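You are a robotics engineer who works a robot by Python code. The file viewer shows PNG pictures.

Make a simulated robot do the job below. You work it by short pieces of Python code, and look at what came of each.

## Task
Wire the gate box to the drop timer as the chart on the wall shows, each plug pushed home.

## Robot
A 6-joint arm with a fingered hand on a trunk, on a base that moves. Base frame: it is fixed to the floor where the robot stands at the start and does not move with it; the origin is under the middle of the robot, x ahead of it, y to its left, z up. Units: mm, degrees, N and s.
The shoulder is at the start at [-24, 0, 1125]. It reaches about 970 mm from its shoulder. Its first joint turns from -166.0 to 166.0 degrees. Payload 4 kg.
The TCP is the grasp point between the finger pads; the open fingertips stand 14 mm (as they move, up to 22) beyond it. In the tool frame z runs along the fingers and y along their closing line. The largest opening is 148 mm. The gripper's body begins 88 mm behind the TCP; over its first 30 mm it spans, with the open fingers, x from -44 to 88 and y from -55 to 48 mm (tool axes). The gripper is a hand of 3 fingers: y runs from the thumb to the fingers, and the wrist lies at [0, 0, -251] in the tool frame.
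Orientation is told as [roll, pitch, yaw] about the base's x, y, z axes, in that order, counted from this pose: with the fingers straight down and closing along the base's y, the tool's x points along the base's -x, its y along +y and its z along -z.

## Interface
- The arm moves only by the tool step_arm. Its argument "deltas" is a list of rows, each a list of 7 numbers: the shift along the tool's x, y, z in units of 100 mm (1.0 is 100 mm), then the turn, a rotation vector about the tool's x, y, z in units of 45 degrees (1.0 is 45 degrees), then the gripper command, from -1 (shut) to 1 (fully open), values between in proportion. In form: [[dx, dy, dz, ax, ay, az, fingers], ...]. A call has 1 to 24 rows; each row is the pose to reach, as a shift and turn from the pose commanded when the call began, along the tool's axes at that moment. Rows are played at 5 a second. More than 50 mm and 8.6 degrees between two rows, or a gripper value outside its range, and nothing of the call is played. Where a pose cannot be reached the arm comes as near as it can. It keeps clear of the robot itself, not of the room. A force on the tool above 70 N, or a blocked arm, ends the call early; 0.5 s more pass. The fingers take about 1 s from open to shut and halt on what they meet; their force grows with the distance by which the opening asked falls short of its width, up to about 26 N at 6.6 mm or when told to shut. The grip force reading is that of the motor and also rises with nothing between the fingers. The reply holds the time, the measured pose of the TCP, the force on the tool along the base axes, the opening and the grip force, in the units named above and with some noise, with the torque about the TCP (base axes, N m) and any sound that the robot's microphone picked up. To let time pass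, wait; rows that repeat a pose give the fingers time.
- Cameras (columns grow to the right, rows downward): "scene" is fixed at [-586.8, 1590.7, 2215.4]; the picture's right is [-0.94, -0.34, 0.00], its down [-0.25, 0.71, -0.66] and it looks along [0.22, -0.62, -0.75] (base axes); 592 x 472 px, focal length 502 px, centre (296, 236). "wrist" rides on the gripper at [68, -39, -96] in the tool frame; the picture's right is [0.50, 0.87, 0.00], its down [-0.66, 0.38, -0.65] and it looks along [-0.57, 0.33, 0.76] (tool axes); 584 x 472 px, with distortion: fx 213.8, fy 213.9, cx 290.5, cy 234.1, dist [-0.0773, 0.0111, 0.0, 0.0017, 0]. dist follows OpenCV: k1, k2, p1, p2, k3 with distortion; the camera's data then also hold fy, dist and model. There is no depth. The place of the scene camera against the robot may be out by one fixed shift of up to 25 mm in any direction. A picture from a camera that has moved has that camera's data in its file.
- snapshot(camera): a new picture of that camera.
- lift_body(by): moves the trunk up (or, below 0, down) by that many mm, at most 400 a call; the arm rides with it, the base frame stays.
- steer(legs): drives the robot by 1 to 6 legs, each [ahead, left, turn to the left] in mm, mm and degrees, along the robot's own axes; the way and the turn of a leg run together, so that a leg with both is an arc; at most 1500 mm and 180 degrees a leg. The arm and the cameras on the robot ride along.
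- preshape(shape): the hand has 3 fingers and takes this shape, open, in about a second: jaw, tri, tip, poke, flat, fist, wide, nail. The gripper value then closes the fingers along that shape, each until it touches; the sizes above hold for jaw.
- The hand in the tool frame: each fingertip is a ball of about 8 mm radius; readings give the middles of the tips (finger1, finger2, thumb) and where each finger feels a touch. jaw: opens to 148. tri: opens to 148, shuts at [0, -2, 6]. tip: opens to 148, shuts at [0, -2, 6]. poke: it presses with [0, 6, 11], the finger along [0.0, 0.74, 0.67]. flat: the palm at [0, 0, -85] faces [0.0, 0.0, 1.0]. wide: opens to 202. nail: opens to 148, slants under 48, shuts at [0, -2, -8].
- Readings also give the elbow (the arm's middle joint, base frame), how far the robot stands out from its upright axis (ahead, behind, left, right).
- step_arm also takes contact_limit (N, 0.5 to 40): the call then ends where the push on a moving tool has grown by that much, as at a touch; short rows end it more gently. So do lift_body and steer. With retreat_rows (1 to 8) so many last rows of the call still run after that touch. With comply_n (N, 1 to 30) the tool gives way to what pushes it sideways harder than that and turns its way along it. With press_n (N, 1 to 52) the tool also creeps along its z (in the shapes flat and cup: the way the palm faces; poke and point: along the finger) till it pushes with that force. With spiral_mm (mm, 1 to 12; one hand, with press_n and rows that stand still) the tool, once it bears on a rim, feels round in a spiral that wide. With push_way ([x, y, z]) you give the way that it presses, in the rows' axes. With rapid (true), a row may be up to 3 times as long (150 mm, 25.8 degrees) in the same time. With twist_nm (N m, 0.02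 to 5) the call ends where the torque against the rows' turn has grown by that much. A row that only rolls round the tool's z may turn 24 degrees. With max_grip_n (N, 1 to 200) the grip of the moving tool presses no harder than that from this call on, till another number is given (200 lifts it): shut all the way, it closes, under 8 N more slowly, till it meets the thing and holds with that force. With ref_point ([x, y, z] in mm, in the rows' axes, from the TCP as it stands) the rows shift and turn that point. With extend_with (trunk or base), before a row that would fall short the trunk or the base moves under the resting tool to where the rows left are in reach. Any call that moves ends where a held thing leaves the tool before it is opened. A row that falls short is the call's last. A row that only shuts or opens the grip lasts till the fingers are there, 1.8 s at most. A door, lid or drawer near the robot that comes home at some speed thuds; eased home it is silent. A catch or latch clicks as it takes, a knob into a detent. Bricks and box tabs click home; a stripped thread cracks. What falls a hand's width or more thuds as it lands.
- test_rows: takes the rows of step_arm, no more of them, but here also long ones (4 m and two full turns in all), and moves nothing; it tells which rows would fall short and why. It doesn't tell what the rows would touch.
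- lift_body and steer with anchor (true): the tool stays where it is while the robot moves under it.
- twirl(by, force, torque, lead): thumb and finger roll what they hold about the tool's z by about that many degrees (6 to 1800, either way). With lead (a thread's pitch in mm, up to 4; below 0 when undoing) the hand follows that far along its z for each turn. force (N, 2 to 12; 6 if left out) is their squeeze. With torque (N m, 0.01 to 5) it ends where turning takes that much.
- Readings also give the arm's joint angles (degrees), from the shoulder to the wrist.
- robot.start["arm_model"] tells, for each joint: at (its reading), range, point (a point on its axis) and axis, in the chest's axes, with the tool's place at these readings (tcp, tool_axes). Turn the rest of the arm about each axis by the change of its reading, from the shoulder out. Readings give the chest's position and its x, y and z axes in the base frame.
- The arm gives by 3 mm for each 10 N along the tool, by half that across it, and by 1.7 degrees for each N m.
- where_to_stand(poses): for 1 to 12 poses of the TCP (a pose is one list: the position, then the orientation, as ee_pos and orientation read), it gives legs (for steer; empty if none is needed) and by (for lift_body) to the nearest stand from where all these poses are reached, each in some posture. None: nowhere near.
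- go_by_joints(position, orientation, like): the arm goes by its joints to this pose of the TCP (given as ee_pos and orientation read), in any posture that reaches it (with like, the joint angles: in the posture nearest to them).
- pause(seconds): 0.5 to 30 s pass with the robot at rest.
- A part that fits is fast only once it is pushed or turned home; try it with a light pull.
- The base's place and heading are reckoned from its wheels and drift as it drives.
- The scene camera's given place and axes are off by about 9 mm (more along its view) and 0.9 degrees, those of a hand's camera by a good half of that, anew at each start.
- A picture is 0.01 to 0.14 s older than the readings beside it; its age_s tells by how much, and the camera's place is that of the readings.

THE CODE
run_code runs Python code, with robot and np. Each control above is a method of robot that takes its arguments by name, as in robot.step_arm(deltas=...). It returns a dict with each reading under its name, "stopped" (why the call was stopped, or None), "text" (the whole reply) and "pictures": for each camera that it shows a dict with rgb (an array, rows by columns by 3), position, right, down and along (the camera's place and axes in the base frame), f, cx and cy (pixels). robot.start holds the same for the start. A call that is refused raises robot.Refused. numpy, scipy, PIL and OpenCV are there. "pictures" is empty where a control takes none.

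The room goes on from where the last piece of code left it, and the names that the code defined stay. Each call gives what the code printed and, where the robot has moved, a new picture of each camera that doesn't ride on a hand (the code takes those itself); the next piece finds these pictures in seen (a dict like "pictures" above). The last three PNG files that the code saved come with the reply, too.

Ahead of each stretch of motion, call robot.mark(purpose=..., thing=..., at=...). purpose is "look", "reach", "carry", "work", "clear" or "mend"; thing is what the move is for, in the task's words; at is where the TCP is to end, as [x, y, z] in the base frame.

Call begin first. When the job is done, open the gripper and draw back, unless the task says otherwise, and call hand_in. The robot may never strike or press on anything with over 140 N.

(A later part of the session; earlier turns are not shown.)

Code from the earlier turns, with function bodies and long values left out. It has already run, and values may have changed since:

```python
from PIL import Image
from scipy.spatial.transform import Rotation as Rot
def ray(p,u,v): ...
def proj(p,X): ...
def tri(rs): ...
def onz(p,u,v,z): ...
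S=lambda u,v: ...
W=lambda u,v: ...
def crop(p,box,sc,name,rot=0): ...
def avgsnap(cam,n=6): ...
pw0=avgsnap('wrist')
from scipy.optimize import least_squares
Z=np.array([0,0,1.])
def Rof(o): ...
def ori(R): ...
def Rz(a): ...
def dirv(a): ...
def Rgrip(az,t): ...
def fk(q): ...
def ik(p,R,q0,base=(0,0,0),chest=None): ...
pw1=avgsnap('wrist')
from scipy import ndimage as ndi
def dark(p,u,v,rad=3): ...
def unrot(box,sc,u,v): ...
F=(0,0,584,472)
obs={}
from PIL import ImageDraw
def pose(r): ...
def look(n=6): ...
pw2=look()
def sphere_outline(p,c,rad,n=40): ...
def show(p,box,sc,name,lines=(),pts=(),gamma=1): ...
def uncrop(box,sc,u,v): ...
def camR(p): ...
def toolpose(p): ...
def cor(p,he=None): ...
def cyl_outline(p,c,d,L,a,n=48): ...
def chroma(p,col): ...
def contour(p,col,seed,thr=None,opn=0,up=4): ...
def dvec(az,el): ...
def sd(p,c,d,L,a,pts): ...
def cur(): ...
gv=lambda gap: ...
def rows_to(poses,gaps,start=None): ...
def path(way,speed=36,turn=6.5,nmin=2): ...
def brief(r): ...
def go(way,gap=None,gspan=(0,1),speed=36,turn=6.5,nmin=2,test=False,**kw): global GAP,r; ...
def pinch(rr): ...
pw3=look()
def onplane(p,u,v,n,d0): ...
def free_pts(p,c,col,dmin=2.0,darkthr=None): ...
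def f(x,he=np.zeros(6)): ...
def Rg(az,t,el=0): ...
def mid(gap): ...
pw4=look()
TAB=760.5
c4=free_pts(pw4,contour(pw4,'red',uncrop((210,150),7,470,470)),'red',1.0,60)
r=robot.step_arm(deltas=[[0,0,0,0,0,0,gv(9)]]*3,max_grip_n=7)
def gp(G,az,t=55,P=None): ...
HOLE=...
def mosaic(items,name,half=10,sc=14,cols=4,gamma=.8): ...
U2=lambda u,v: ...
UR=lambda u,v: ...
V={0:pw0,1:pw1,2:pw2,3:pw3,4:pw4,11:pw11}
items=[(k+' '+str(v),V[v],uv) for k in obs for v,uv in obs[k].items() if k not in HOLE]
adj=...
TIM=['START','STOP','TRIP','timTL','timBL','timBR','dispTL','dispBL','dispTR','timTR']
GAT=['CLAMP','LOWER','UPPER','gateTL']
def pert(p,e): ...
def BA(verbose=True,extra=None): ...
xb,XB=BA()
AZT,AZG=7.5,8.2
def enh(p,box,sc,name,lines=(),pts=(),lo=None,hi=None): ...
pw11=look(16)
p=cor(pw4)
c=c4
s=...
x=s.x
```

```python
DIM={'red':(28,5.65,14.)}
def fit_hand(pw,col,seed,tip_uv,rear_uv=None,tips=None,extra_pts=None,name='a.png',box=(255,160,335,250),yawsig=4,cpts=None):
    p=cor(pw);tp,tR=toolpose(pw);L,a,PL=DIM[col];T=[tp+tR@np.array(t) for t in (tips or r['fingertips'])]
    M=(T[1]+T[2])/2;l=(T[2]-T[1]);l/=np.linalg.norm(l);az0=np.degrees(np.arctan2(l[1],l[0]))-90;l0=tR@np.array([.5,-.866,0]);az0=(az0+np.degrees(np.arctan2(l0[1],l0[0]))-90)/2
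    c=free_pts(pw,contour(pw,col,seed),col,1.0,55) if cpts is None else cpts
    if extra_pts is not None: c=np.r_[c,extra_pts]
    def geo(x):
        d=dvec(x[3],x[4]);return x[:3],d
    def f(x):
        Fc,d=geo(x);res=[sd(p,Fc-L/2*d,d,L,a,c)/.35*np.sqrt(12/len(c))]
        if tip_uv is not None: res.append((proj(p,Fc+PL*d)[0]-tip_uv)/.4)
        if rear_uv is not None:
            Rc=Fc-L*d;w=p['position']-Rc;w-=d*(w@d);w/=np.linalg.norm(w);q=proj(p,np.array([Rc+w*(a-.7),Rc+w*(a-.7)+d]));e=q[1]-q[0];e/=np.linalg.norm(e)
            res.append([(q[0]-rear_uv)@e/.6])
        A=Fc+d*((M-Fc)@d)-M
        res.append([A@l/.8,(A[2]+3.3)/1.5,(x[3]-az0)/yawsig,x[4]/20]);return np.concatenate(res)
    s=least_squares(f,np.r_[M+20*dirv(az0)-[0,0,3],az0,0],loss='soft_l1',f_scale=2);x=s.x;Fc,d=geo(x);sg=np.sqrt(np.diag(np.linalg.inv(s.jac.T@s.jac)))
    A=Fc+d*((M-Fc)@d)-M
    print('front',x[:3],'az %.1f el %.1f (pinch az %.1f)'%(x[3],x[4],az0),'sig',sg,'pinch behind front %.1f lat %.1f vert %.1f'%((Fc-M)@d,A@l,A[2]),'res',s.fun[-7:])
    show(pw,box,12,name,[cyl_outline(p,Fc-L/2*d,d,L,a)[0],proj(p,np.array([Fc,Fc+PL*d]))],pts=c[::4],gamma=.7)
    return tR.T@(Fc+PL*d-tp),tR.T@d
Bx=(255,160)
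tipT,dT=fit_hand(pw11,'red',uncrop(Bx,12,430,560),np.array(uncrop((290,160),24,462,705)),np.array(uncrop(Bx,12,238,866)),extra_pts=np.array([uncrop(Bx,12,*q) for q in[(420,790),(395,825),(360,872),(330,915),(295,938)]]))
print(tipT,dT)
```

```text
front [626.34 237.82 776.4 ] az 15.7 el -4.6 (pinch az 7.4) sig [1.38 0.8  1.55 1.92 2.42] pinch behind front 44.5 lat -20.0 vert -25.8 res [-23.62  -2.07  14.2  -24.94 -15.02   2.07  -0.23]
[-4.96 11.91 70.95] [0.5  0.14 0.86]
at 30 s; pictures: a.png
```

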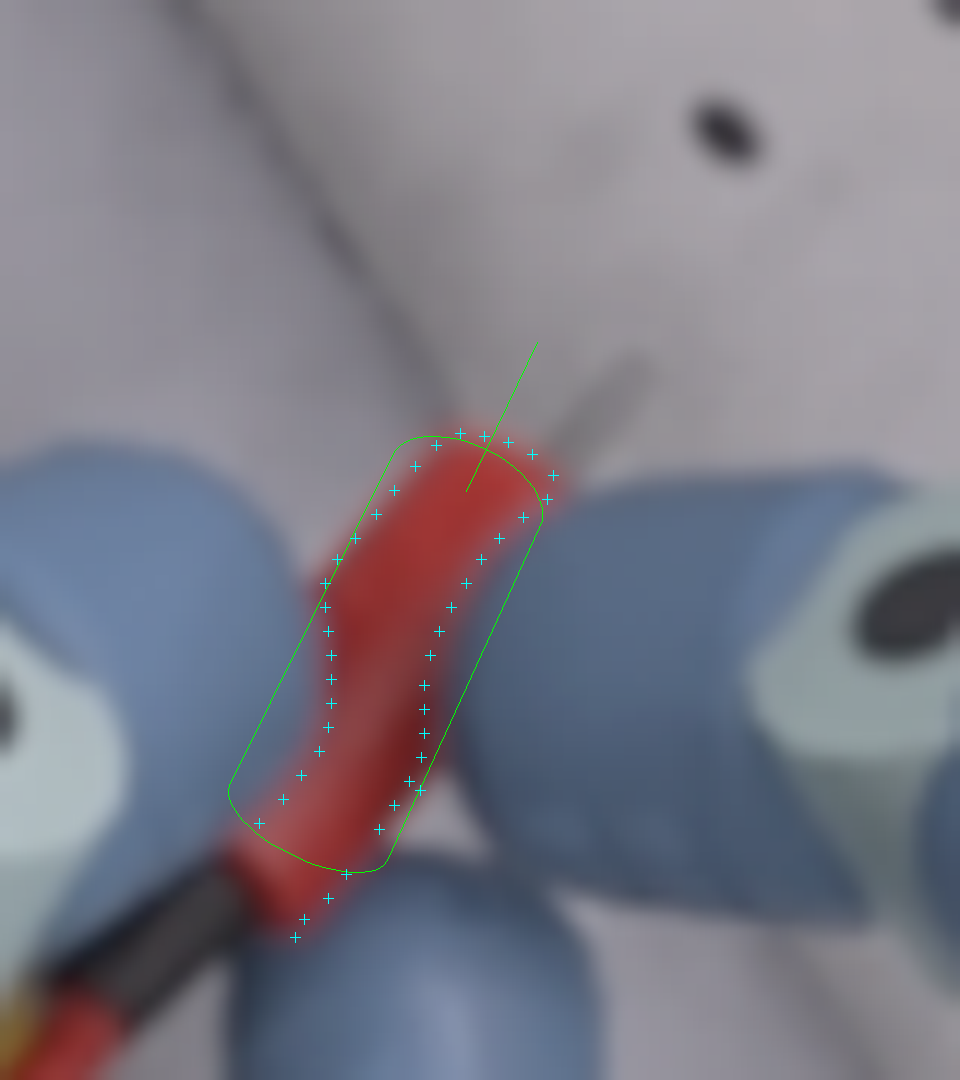

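```python
def free_pts(p,c,col,dmin=0,darkthr=55,out=4.):
    a=p.get('f32',p['rgb']).astype(float)
    t=np.roll(c,-3,0)-np.roll(c,3,0);t/=np.linalg.norm(t,axis=1)[:,None]+1e-9;n=np.c_[t[:,1],-t[:,0]]
    if ((c-c.mean(0))*n).sum()<0:n=-n
    ok=np.ones(len(c),bool)
    for o in(out*.65,out):
        q=c+o*n;s=np.stack([ndi.map_coordinates(a[...,k],q[:,::-1].T,order=1) for k in range(3)],1)
        ok&=~(((s[:,2]-s[:,0])>.17*s[:,2])&((s[:,1]-s[:,0])>.05*s[:,2]))&(s.max(1)>darkthr)
    ok=ndi.binary_erosion(np.r_[ok,ok,ok],iterations=2)[len(c):2*len(c)]
    return c[ok]
tipT,dT=fit_hand(pw11,'red',uncrop(Bx,12,430,560),np.array(uncrop((290,160),24,462,705)),np.array(uncrop(Bx,12,238,866)),extra_pts=np.array([uncrop(Bx,12,*q) for q in[(420,790),(395,825),(360,872),(330,915),(295,938)]]))
print(tipT,dT)
```

```text
front [604.92 249.13 803.34] az 6.3 el 5.7 (pinch az 7.4) sig [0.71 0.39 0.76 0.71 0.92] pinch behind front 24.7 lat 0.4 vert -4.9 res [ 0.2  -0.15  0.55  0.5  -1.05 -0.29  0.28]
[12.37  7.73 38.2 ] [0.54 0.36 0.76]
at 30 s; pictures: a.png
```

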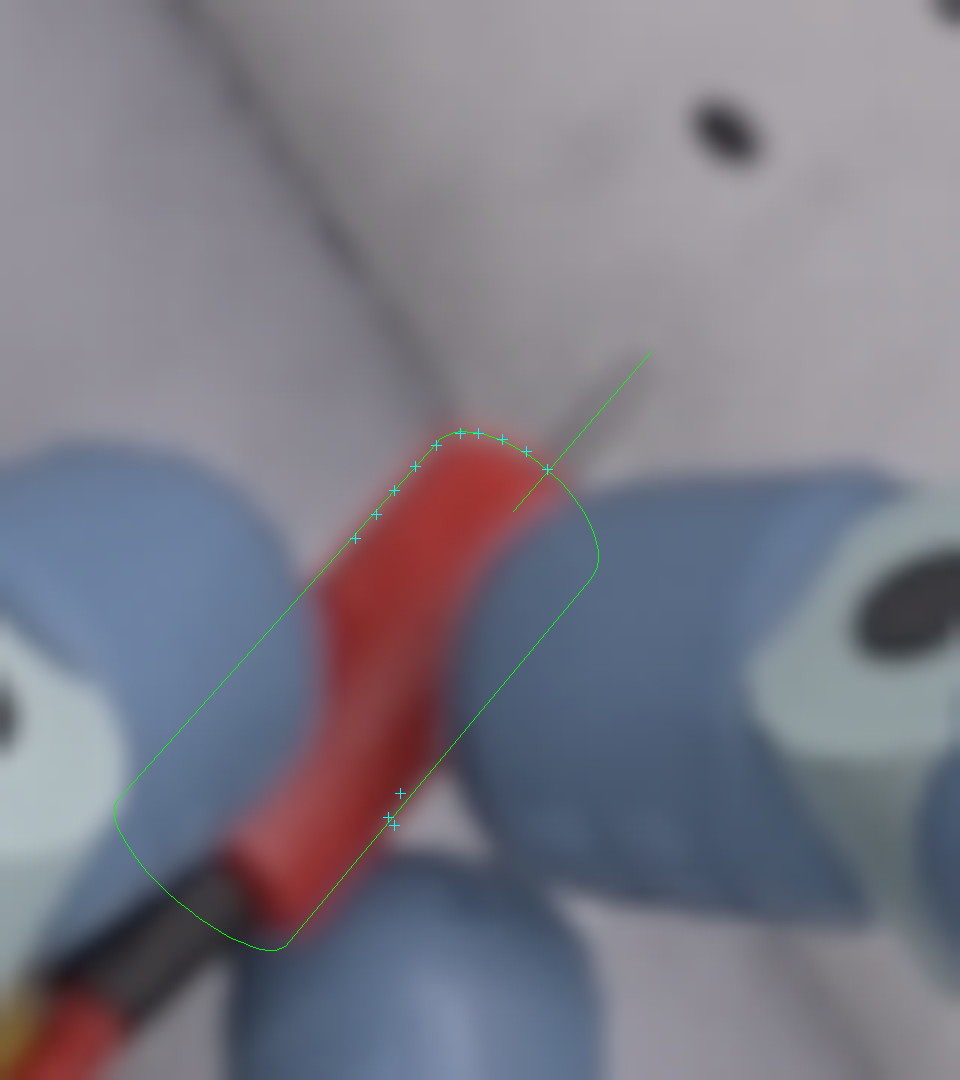

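```python
def rot_between(a,b):
    v=np.cross(a,b);return Rot.from_rotvec(v/(np.linalg.norm(v)+1e-12)*np.arctan2(np.linalg.norm(v),a@b)).as_matrix()
def aim(H,az,off,tR,el=0):
    n=dvec(az,el);Rn=rot_between(tR@dT,n)@tR;return (H-off*dirv(az)-Rn@tipT,Rn)
def holefind(pw,k,az,H=None):
    p=cor(pw);H=HOLE[k] if H is None else H;uv=proj(p,H)[0]
    g=ndi.gaussian_filter(pw['f32'].mean(2),1.2);u0,v0=np.round(uv).astype(int);sub=g[v0-6:v0+7,u0-6:u0+7];j,i=np.unravel_index(sub.argmin(),sub.shape)
    uv=np.array(dark(pw,u0+i-6,v0+j-6,rad=5));return onplane(p,*uv,dirv(az),H@dirv(az)),uv
def rel(v,az): return np.array([v@dirv(az),v@dirv(az+90),v[2]])
H,uv=holefind(pw11,'START',AZT);print(H)
tp,tR=toolpose(pw11);w=aim(H,AZT,5,tR)
robot.mark(purpose='carry',thing='red lead plug to START',at=list(w[0]))
go([w],speed=8,nmin=4)
pw12=look(12);tp,tR=toolpose(pw12);H,uv=holefind(pw12,'START',AZT);print(H,'tip-hole',rel(tp+tR@tipT-H,AZT))
p=cor(pw12)
enh(pw12,(285,160,335,215),20,'b.png',lo=40,hi=175,pts=[uv,proj(p,tp+tR@tipT)[0],proj(p,H-5*dirv(AZT))[0]])
```

```text
[641.46 253.64 797.07]
time: 30.9 | ee_pos: [598.9, 247.7, 811.4] | orientation: [30.1, 41.4, -129.0] | contact_force: [0.1, -0.1, -0.7] | moment: [-0.07, -0.01, 0.01] | finger_gap: 13.4 | finger_force: 3.5 | fingertips: [[8.9, 5.1, 2.9], [-11.5, 6.1, 5.1], [0.3, -14.4, 6.3]] | touch: [-, [-8.8, -0.3, 6.8], [-4.1, -9.8, 7.1]] | joint angles: [16.0, 46.1, 0.0, 124.6, -18.2, -48.2, 63.7] | joints allow a turn about the tool's z of: [100.0, -230.0]
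[641.5  253.34 796.19] tip-hole [-4.5   0.5   0.85]
at 31 s; pictures: scene, b.png
```

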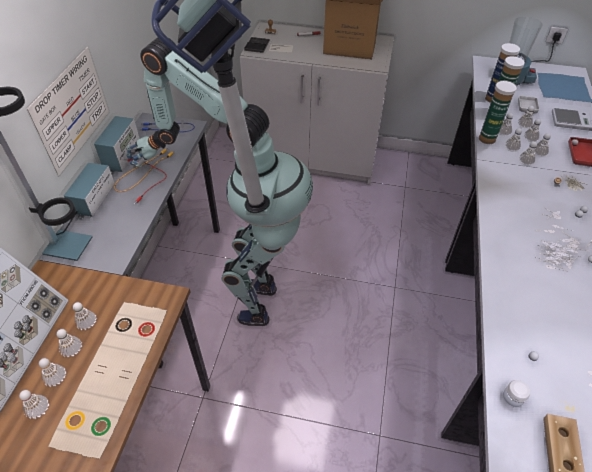

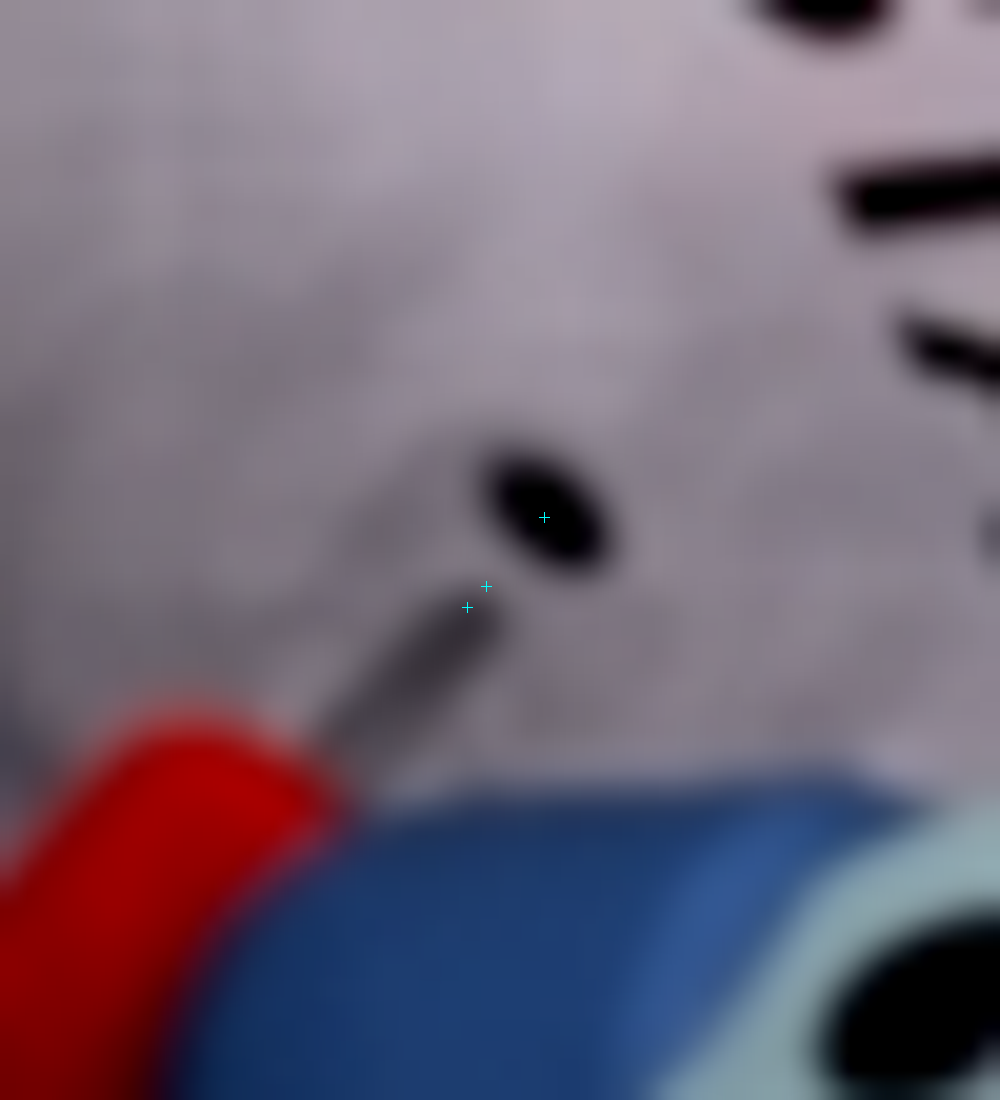

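```python
n=dirv(AZT);l=dirv(AZT+90)
tp,tR=cur();p1=tp+2*n-0.3*l-0.5*Z;p2=tp+11*n-0.3*l-0.5*Z
robot.mark(purpose='work',thing='red lead plug into START',at=list(tp+18.5*n))
go([(p1,tR),(p2,tR)],speed=1.6,contact_limit=2)
pw13=look(12);tp,tR=toolpose(pw13);print('tip-hole',rel(tp+tR@tipT-H,AZT))
p=cor(pw13)
enh(pw13,(265,160,335,235),14,'b.png',lo=20,hi=175,pts=[proj(p,H)[0],proj(p,tp+tR@tipT)[0]],lines=[cyl_outline(p,tp+tR@(tipT-28*dT),tR@dT,28,5.65)[0]])
```

```text
time: 32.8 | ee_pos: [606.1, 249.0, 811.2] | orientation: [30.1, 41.4, -129.0] | contact_force: [0.6, -1.0, -0.1] | moment: [-0.01, 0.0, -0.01] | finger_gap: 10.3 | finger_force: 4.2 | fingertips: [[8.3, 4.1, 2.4], [-7.3, 4.9, 2.9], [0.6, -9.6, 4.2]] | joint angles: [15.8, 46.2, 0.0, 123.4, -18.2, -47.2, 64.0] | joints allow a turn about the tool's z of: [100.0, -230.0] | stopped in row 8: the held thing left the tool; the commanded pose is now the measured one
tip-hole [ 2.28 -1.14  1.11]
at 33 s; pictures: scene, b.png
```

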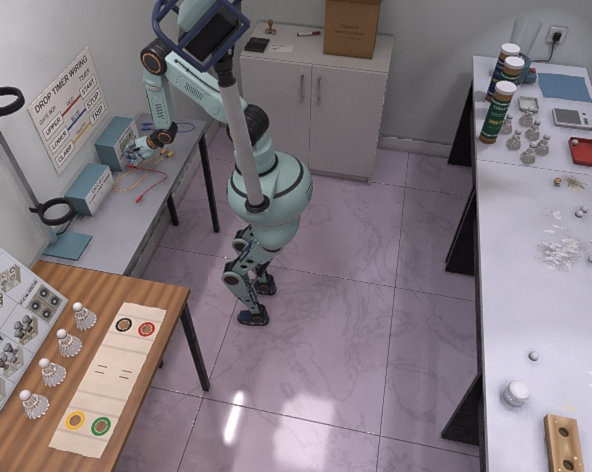

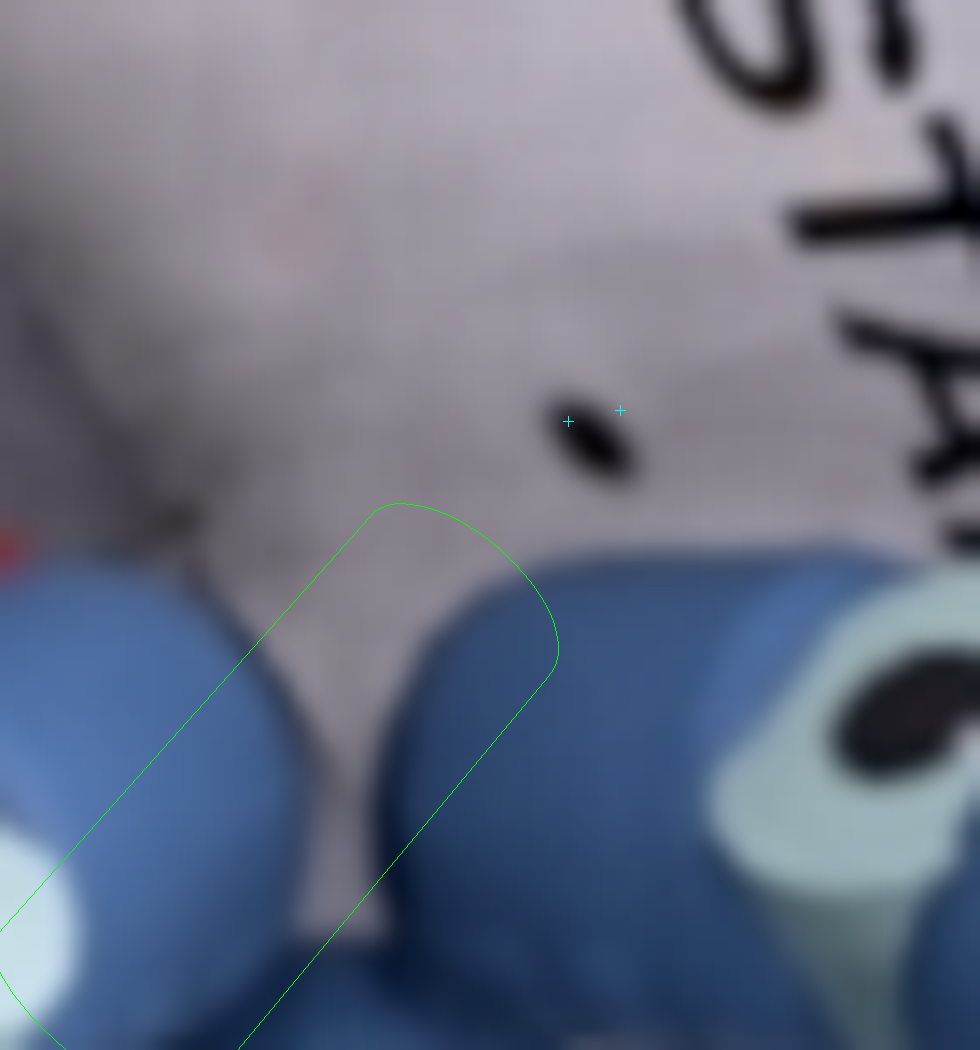

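```python
show(pw13,F,2,'a.png',gamma=.8)
show(pw13,(190,140,330,300),7,'b.png',gamma=.6)
crop(avgsnap('scene'),(100,120,190,220),11,'c.png')
```

```text
at 33 s; pictures: a.png, b.png, c.png
```

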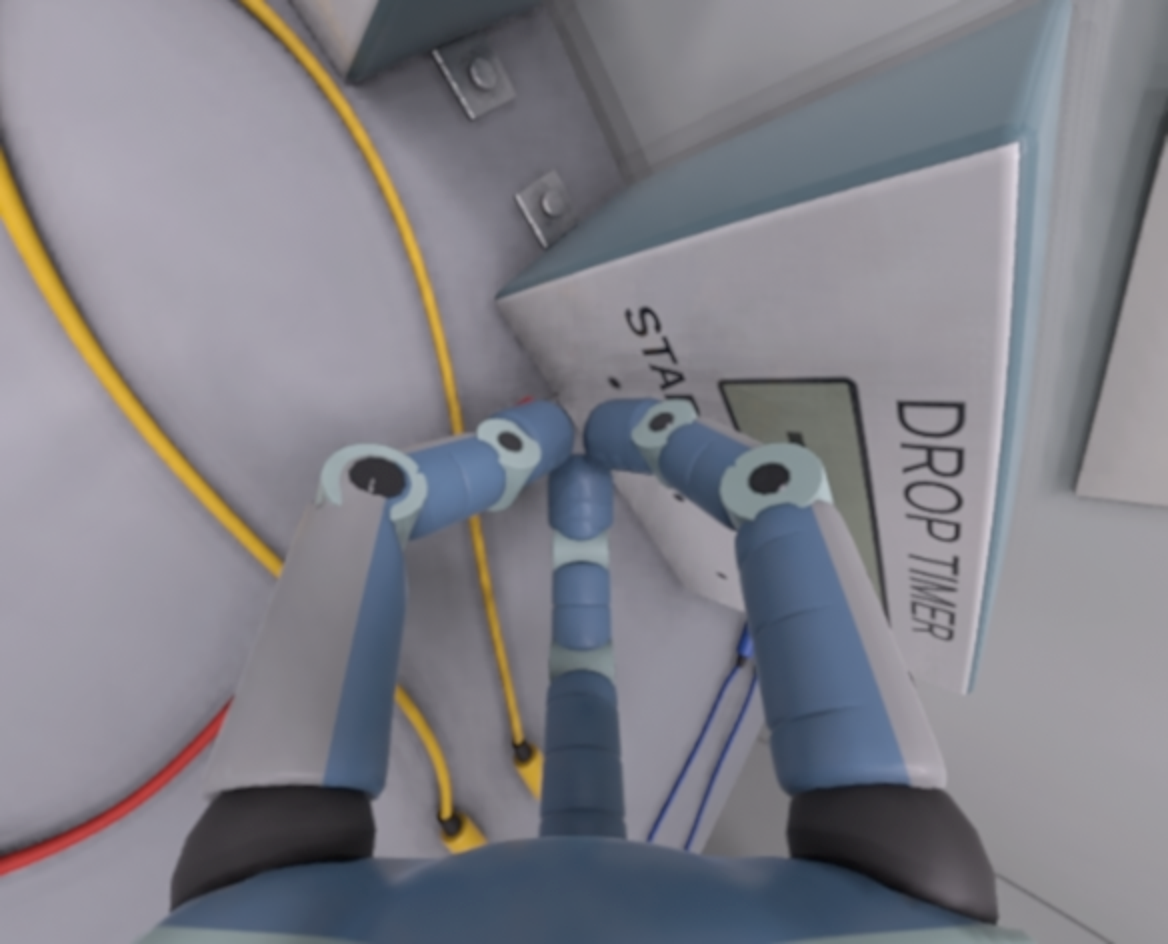

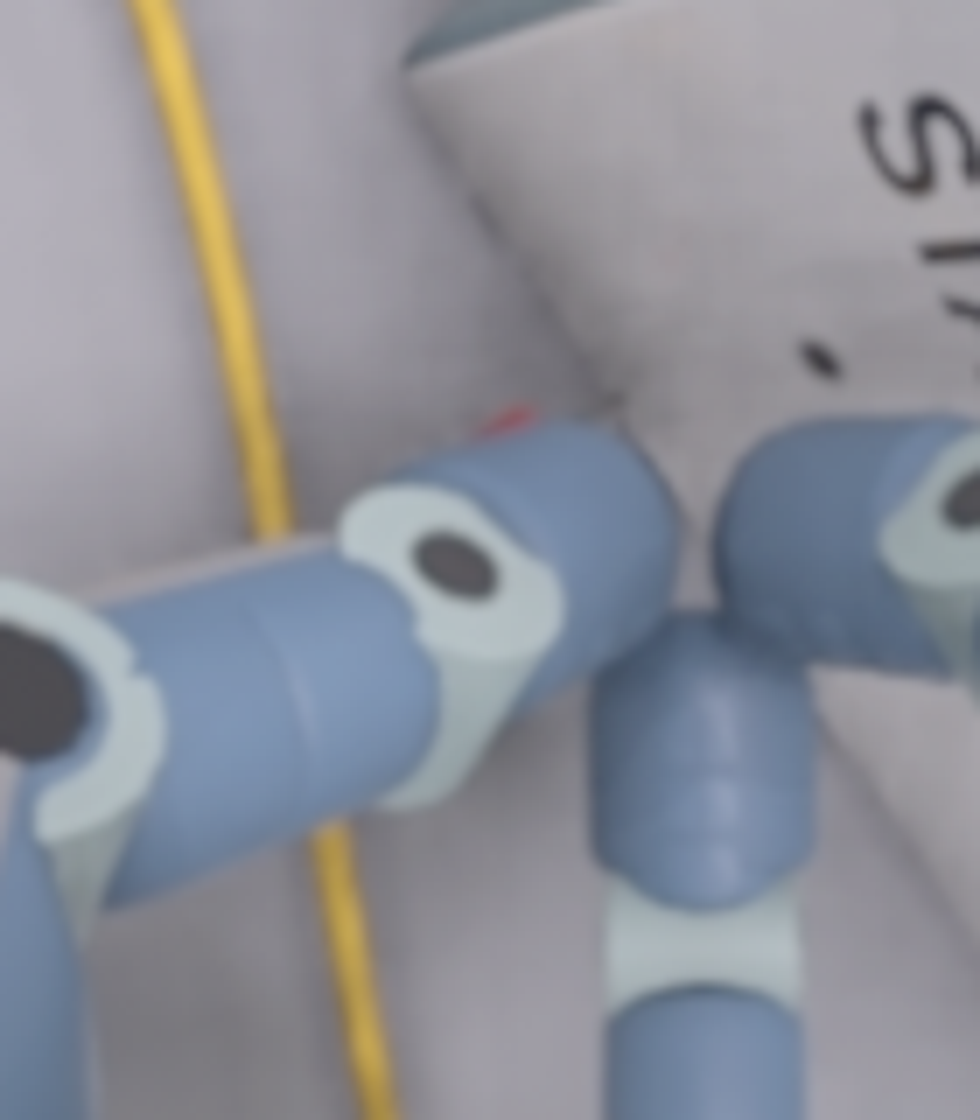

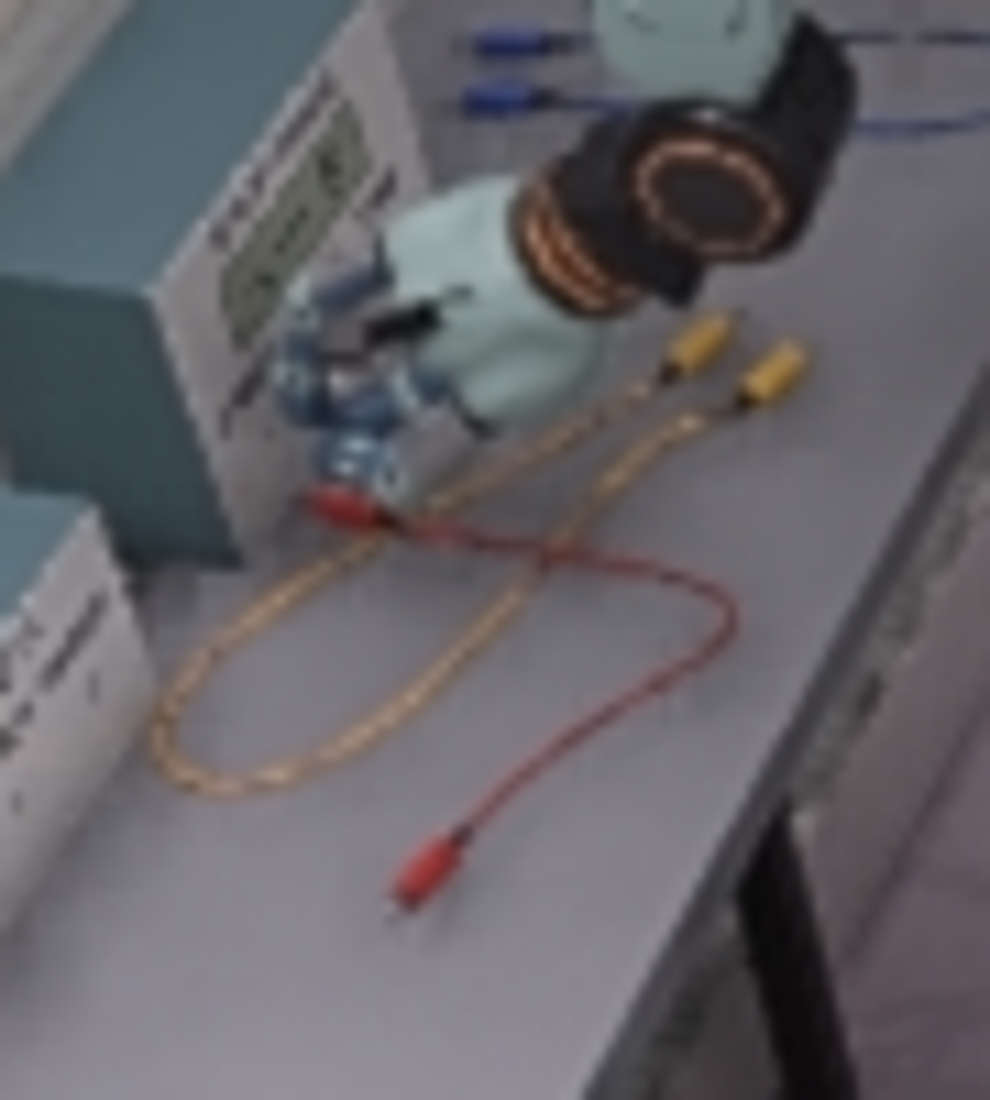

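```python
TAB=760.
tipA=onz(cor(pw13),*uncrop((190,140),7,622,398),765);print(tipA,rel(tipA-HOLE['START'],AZT))
G=tipA-36*dirv(3);G[2]=788
R=Rgrip(3,55);pt=G-R@pinch(24)
robot.mark(purpose='mend',thing='red lead plug',at=list(pt))
go([(pt,R)],gap=34,gspan=(0,.4),speed=6,nmin=5,max_grip_n=200)
pw14=look();tp,tR=toolpose(pw14)
show(pw14,(210,150,370,310),7,'a.png',gamma=.7)
```

```text
[639.97 248.98 765.  ] [ -2.09  -4.61 -32.16]
time: 34.3 | ee_pos: [605.7, 248.7, 801.3] | orientation: [35.2, 45.1, -131.9] | contact_force: [-0.9, -0.1, -0.6] | moment: [0.01, 0.0, -0.01] | finger_gap: 33.8 | finger_force: 0.1 | fingertips: [[21.7, 12.1, 5.9], [-21.1, 11.4, 6.2], [0.2, -25.4, 5.6]] | joint angles: [12.7, 50.4, 0.0, 124.4, -7.1, -57.2, 61.7] | joints allow a turn about the tool's z of: [110.0, -230.0]
at 34 s; pictures: scene, a.png
```

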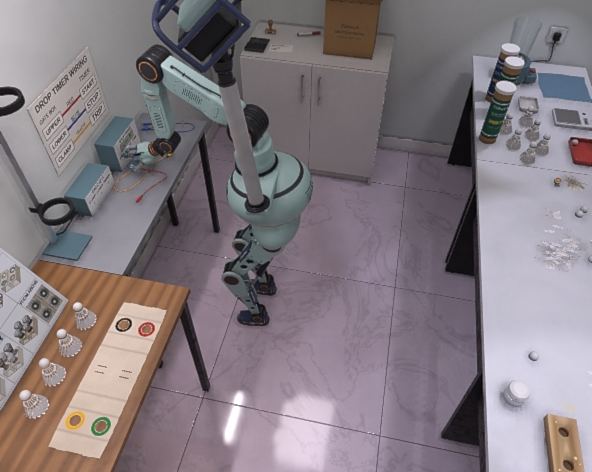

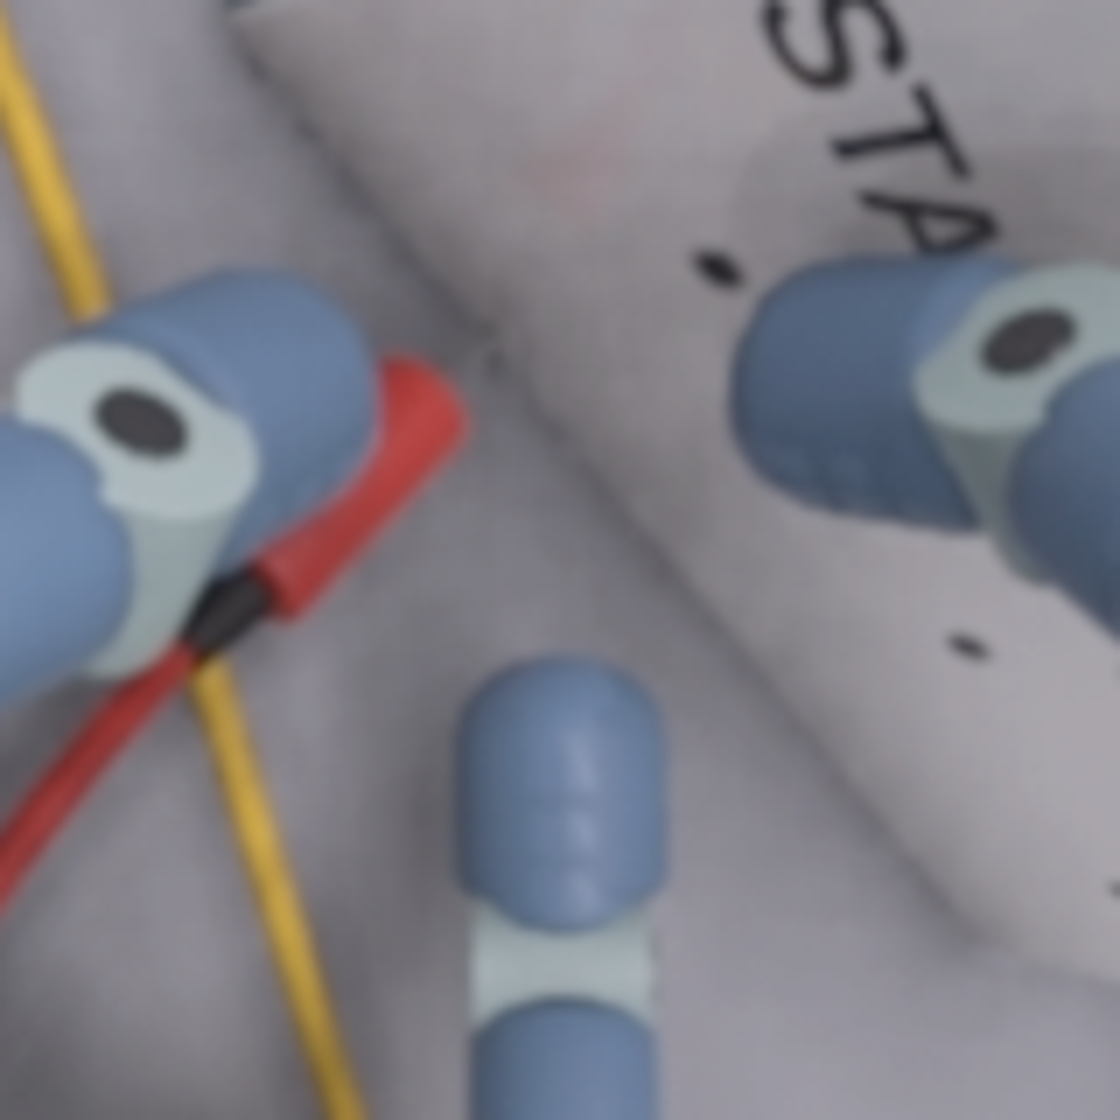

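```python
def fit_table(pw,col,seed,az0,name='b.png',free_dim=False,opn=0,tip_uv=None,sc=10,half=45):
    p=cor(pw);L,a,PL=DIM[col];c=free_pts(pw,contour(pw,col,seed,opn=opn),col);c0=onz(p,*seed,TAB+a)
    def g(x):
        L_,a_=(x[3],x[4]) if free_dim else (L,a);d=dirv(x[2]);return np.r_[x[:2],TAB+a_],d,L_,a_
    def f(x):
        Fc,d,L_,a_=g(x);res=sd(p,Fc-L_/2*d,d,L_,a_,c)
        return res if tip_uv is None else np.r_[res,2*(proj(p,Fc+PL*d)[0]-tip_uv)]
    s=least_squares(f,np.r_[(c0+L/2*dirv(az0))[:2],az0,[L,a] if free_dim else []],loss='soft_l1',f_scale=.3);Fc,d,L_,a_=g(s.x)
    print(col,'front',Fc,'az %.1f L %.1f a %.2f res %.2f n %d'%(s.x[2],L_,a_,np.abs(s.fun).mean(),len(c)))
    u,v=np.round(seed).astype(int)
    if name: show(pw,(u-half,v-half,u+half,v+half),sc,name,[cyl_outline(p,Fc-L_/2*d,d,L_,a_)[0],proj(p,np.array([Fc,Fc+PL*d]))],pts=c[::5],gamma=.7)
    return Fc,s.x[2]
FA,azA=fit_table(pw14,'red',uncrop((210,150),7,400,460),3)
print(rel(FA-HOLE['START'],AZT))
p=cor(pw14)
for uv in((207,680),(335,1100),(90,300)): print('yellow',rel(onz(p,*uncrop((210,150),7,*uv),762.5)-FA,azA))
print(holefind(pw14,'START',AZT),holefind(pw13,'START',AZT))
```

```text
red front [626.09 250.09 765.65] az -3.6 L 28.0 a 5.65 res 0.13 n 88
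[-15.71  -1.7  -31.51]
yellow [-35.98  -5.6   -3.15]
yellow [-54.07 -50.55  -3.15]
yellow [-22.68  28.97  -3.15]
(array([641.69, 251.92, 796.7 ]), array([312.24, 188.07])) (array([641.67, 252.07, 797.02]), array([306.85, 191.12]))
at 34 s; pictures: b.png
```

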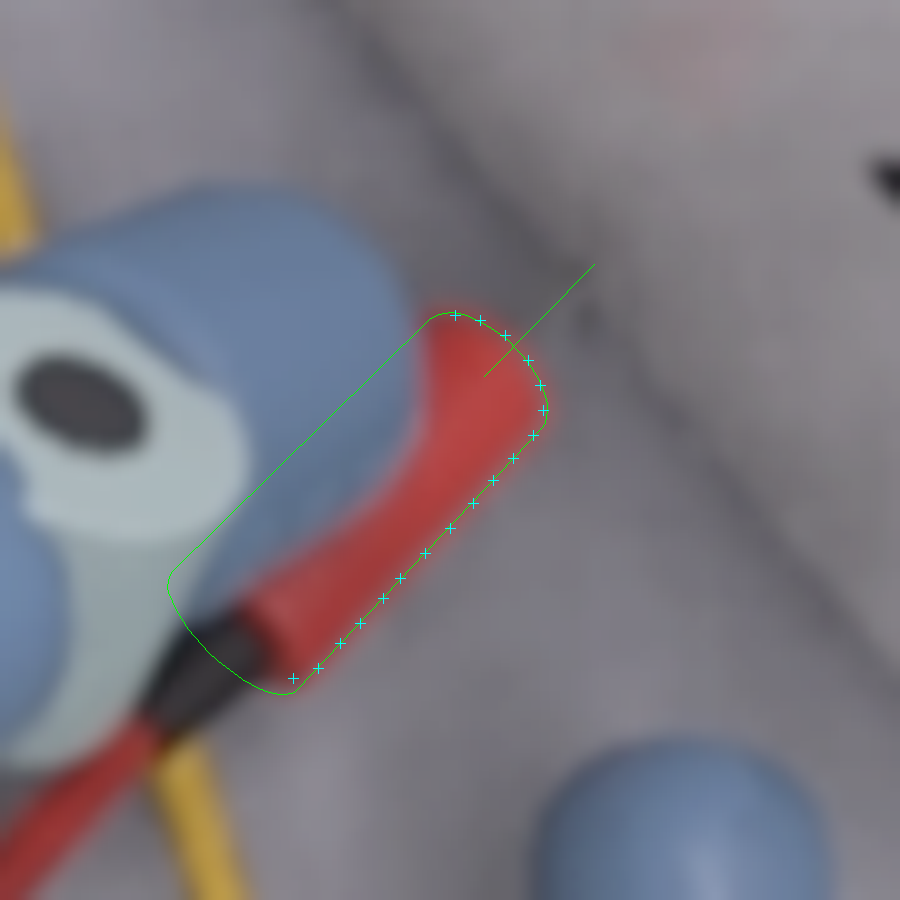

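```python
def descend(Fc,az,back,t=55,a=5.65,gap=22,hover=9,way=()):
    R=Rgrip(az,t);G=Fc-back*dirv(az);G=np.r_[G[:2],TAB+8.4];pt=G-R@pinch((a+6.2)/.866)
    go(list(way)+[(pt+[0,0,hover+2],R)],gap=gap,gspan=(0,.5),speed=7,nmin=3)
    go([(pt+[0,0,-2],R)],speed=3,contact_limit=4)
    tp,tR=cur();print('off',rel(tp-pt,az),[(tp+tR@np.array(t_))[2].round(1) for t_ in r['fingertips']]);return pt,R
robot.mark(purpose='reach',thing='red lead plug',at=list(FA-18*dirv(azA)+[0,0,11]))
pt,R=descend(FA,azA,18,54)
pw15=look();tp,tR=toolpose(pw15)
show(pw15,(210,150,370,310),7,'a.png',[sphere_outline(cor(pw15),tp+tR@np.array(t),8) for t in r['fingertips']],gamma=.7)
FA,azA=fit_table(pw15,'red',proj(cor(pw15),FA-8*dirv(azA))[0],azA)
print(rel(tp+tR@pinch(13.7)-FA,azA))
```

```text
time: 35.4 | ee_pos: [608.9, 252.7, 789.6] | orientation: [34.9, 44.7, -138.8] | contact_force: [-0.3, 0.4, 0.0] | moment: [0.0, -0.02, 0.0] | finger_gap: 21.0 | finger_force: 0.0 | fingertips: [[8.0, 4.9, 2.4], [-9.2, 5.1, 1.9], [0.1, -12.4, 2.3]] | joint angles: [8.5, 52.1, 0.0, 122.9, 3.7, -56.8, 61.6] | joints allow a turn about the tool's z of: [110.0, -230.0]
time: 37.2 | ee_pos: [607.4, 251.2, 779.6] | orientation: [34.6, 44.3, -139.6] | contact_force: [0.6, -1.3, 1.3] | moment: [0.03, 0.01, -0.02] | finger_gap: 22.7 | finger_force: 0.0 | fingertips: [[15.7, 8.9, 5.4], [-17.4, 9.1, 6.2], [0.3, -18.2, 4.8]] | touch: [-, -, [-5.0, -20.3, 15.0]] | joint angles: [8.4, 53.3, 0.0, 122.3, 4.4, -57.0, 61.4] | joints allow a turn about the tool's z of: [110.0, -230.0] | stopped in row 6: the force on the tool changed by as much as was asked; the commanded pose now lies on the row's line, as far along as the tool got
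off [-0.65 -0.93  2.32] [np.float64(791.2), np.float64(767.7), np.float64(769.8)]
red front [626.9  248.15 765.65] az -0.5 L 28.0 a 5.65 res 0.13 n 87
[-19.5    2.     5.07]
at 38 s; pictures: scene, a.png, b.png
```

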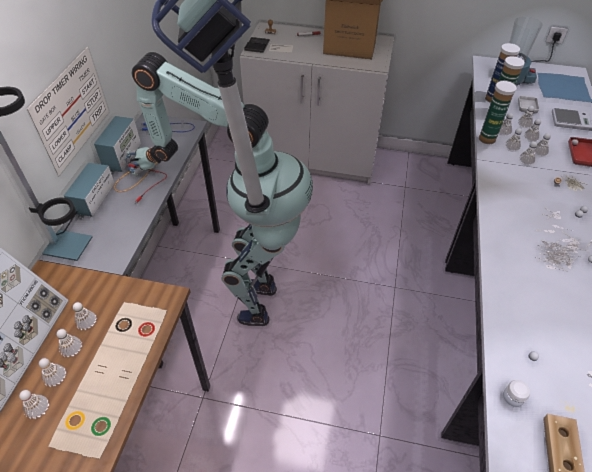

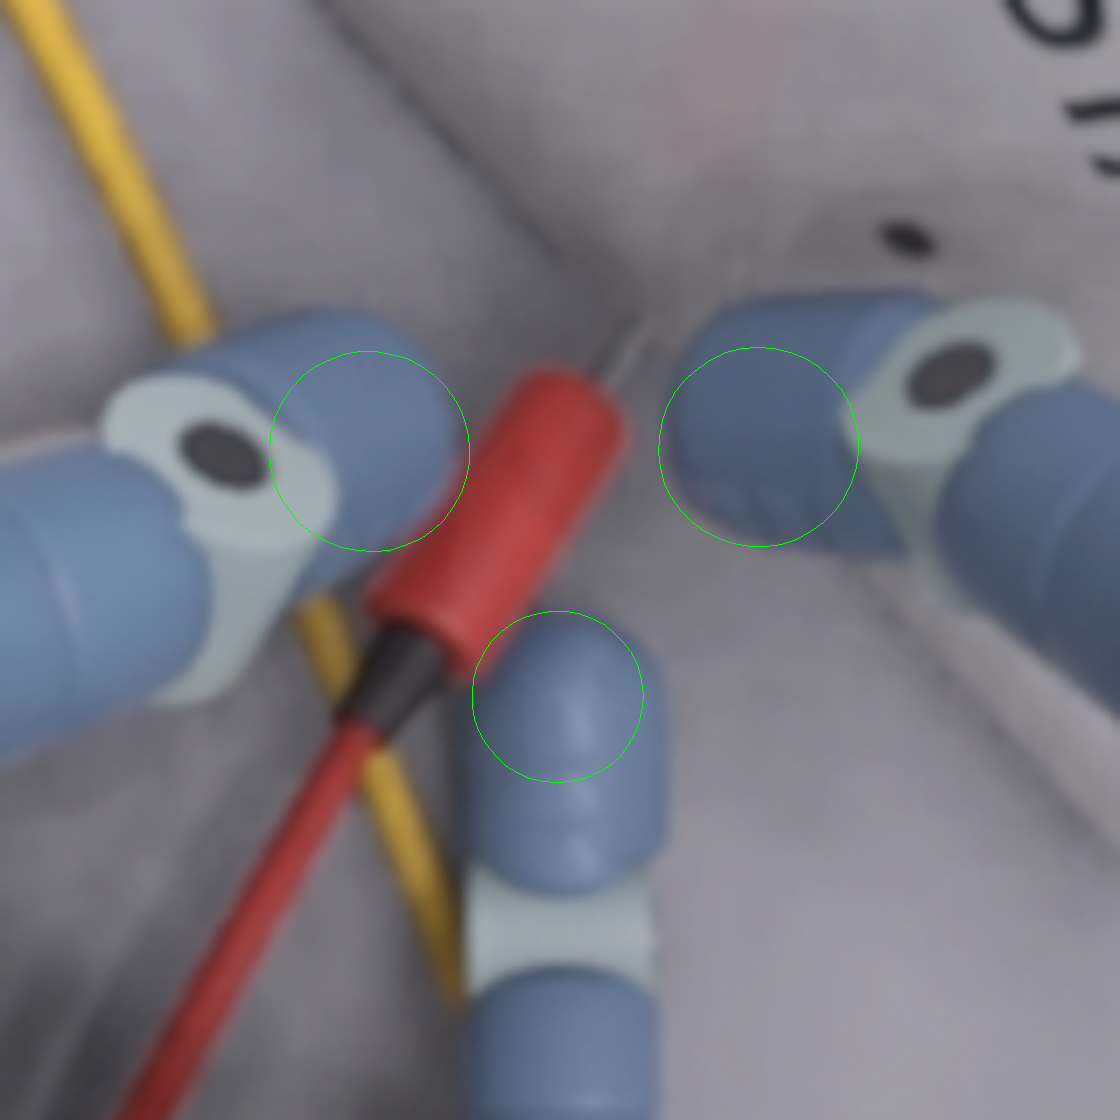

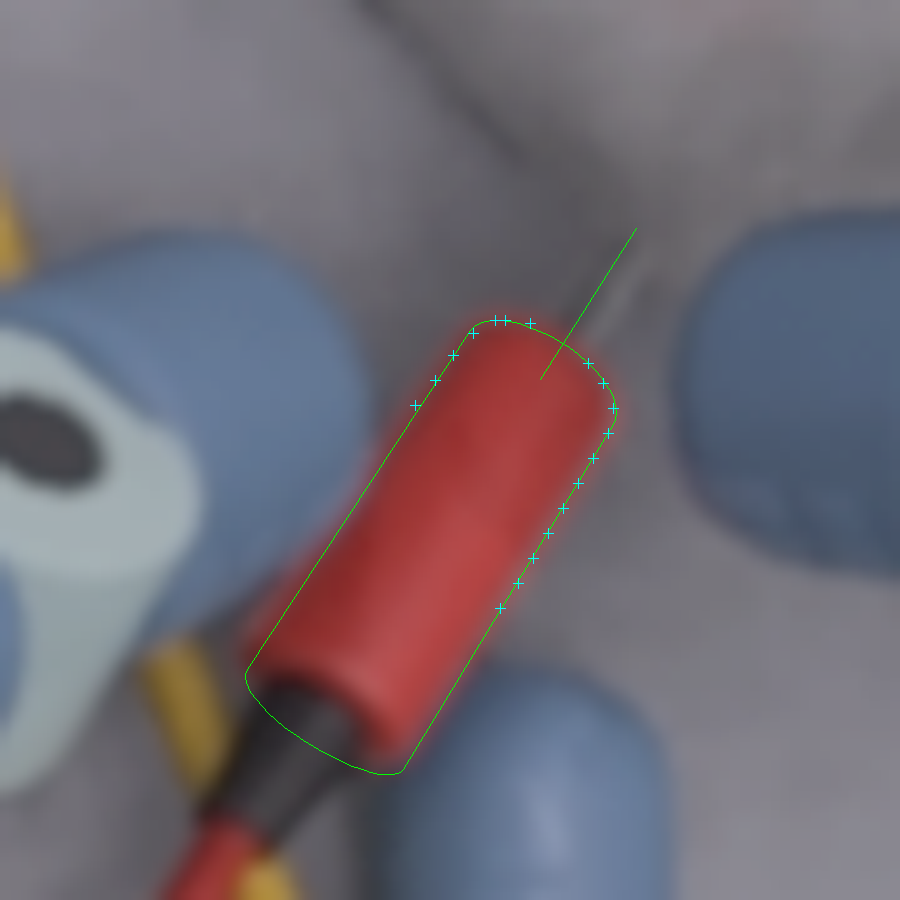

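```python
dn=list(map(float,tR.T@-Z));sh=list(map(float,tR.T@(-1.0*dirv(azA+90))/100))
r=robot.step_arm(deltas=[sh+[0,0,0,gv(22)]]*2+[sh+[0,0,0,-1]]*3,press_n=7,push_way=dn,max_grip_n=7);GAP=0;brief(r)
r=robot.step_arm(deltas=[[0,0,0,0,0,0,-1]]*4,max_grip_n=18);brief(r)
pw16=look();tp,tR=toolpose(pw16);print([(tp+tR@np.array(t_)).round(1) for t_ in r['fingertips']])
show(pw16,(210,150,370,310),7,'a.png',[sphere_outline(cor(pw16),tp+tR@np.array(t),8) for t in r['fingertips']],gamma=.7)
```

```text
time: 39.0 | ee_pos: [606.3, 249.3, 777.4] | orientation: [34.6, 44.5, -139.3] | contact_force: [0.9, -0.6, 3.8] | mean force: [-0.45, 0.75, 4.03] | moment: [0.02, 0.0, -0.02] | finger_gap: 8.5 | finger_force: 2.5 | fingertips: [[5.4, 3.5, 7.4], [-12.8, 8.5, 6.0], [0.3, -14.7, 5.2]] | touch: [[0.6, 1.2, 11.5], [-15.5, 4.8, 9.3], [-3.8, -8.9, 8.4]] | joint angles: [8.6, 53.7, 0.0, 122.2, 3.9, -57.4, 61.6] | joints allow a turn about the tool's z of: [110.0, -230.0]
time: 40.4 | ee_pos: [606.9, 250.9, 777.9] | orientation: [34.9, 44.6, -139.1] | contact_force: [0.3, -0.1, 6.5] | mean force: [0.48, 0.22, 5.08] | moment: [-0.01, -0.05, -0.02] | finger_gap: 6.6 | finger_force: 5.4 | fingertips: [[4.4, 1.8, 5.7], [-9.3, 8.2, 5.0], [0.0, -12.6, 5.0]] | touch: [[-0.2, 1.4, 9.7], [-7.0, 2.8, 5.9], [-4.0, -8.1, 6.8]] | joint angles: [8.6, 53.7, 0.0, 122.2, 4.0, -57.6, 61.6] | joints allow a turn about the tool's z of: [110.0, -230.0]
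[array([613.6, 250.8, 778.8]), array([607.1, 238.8, 772.2]), array([607.3, 261.5, 770.3])]
at 40 s; pictures: scene, a.png
```

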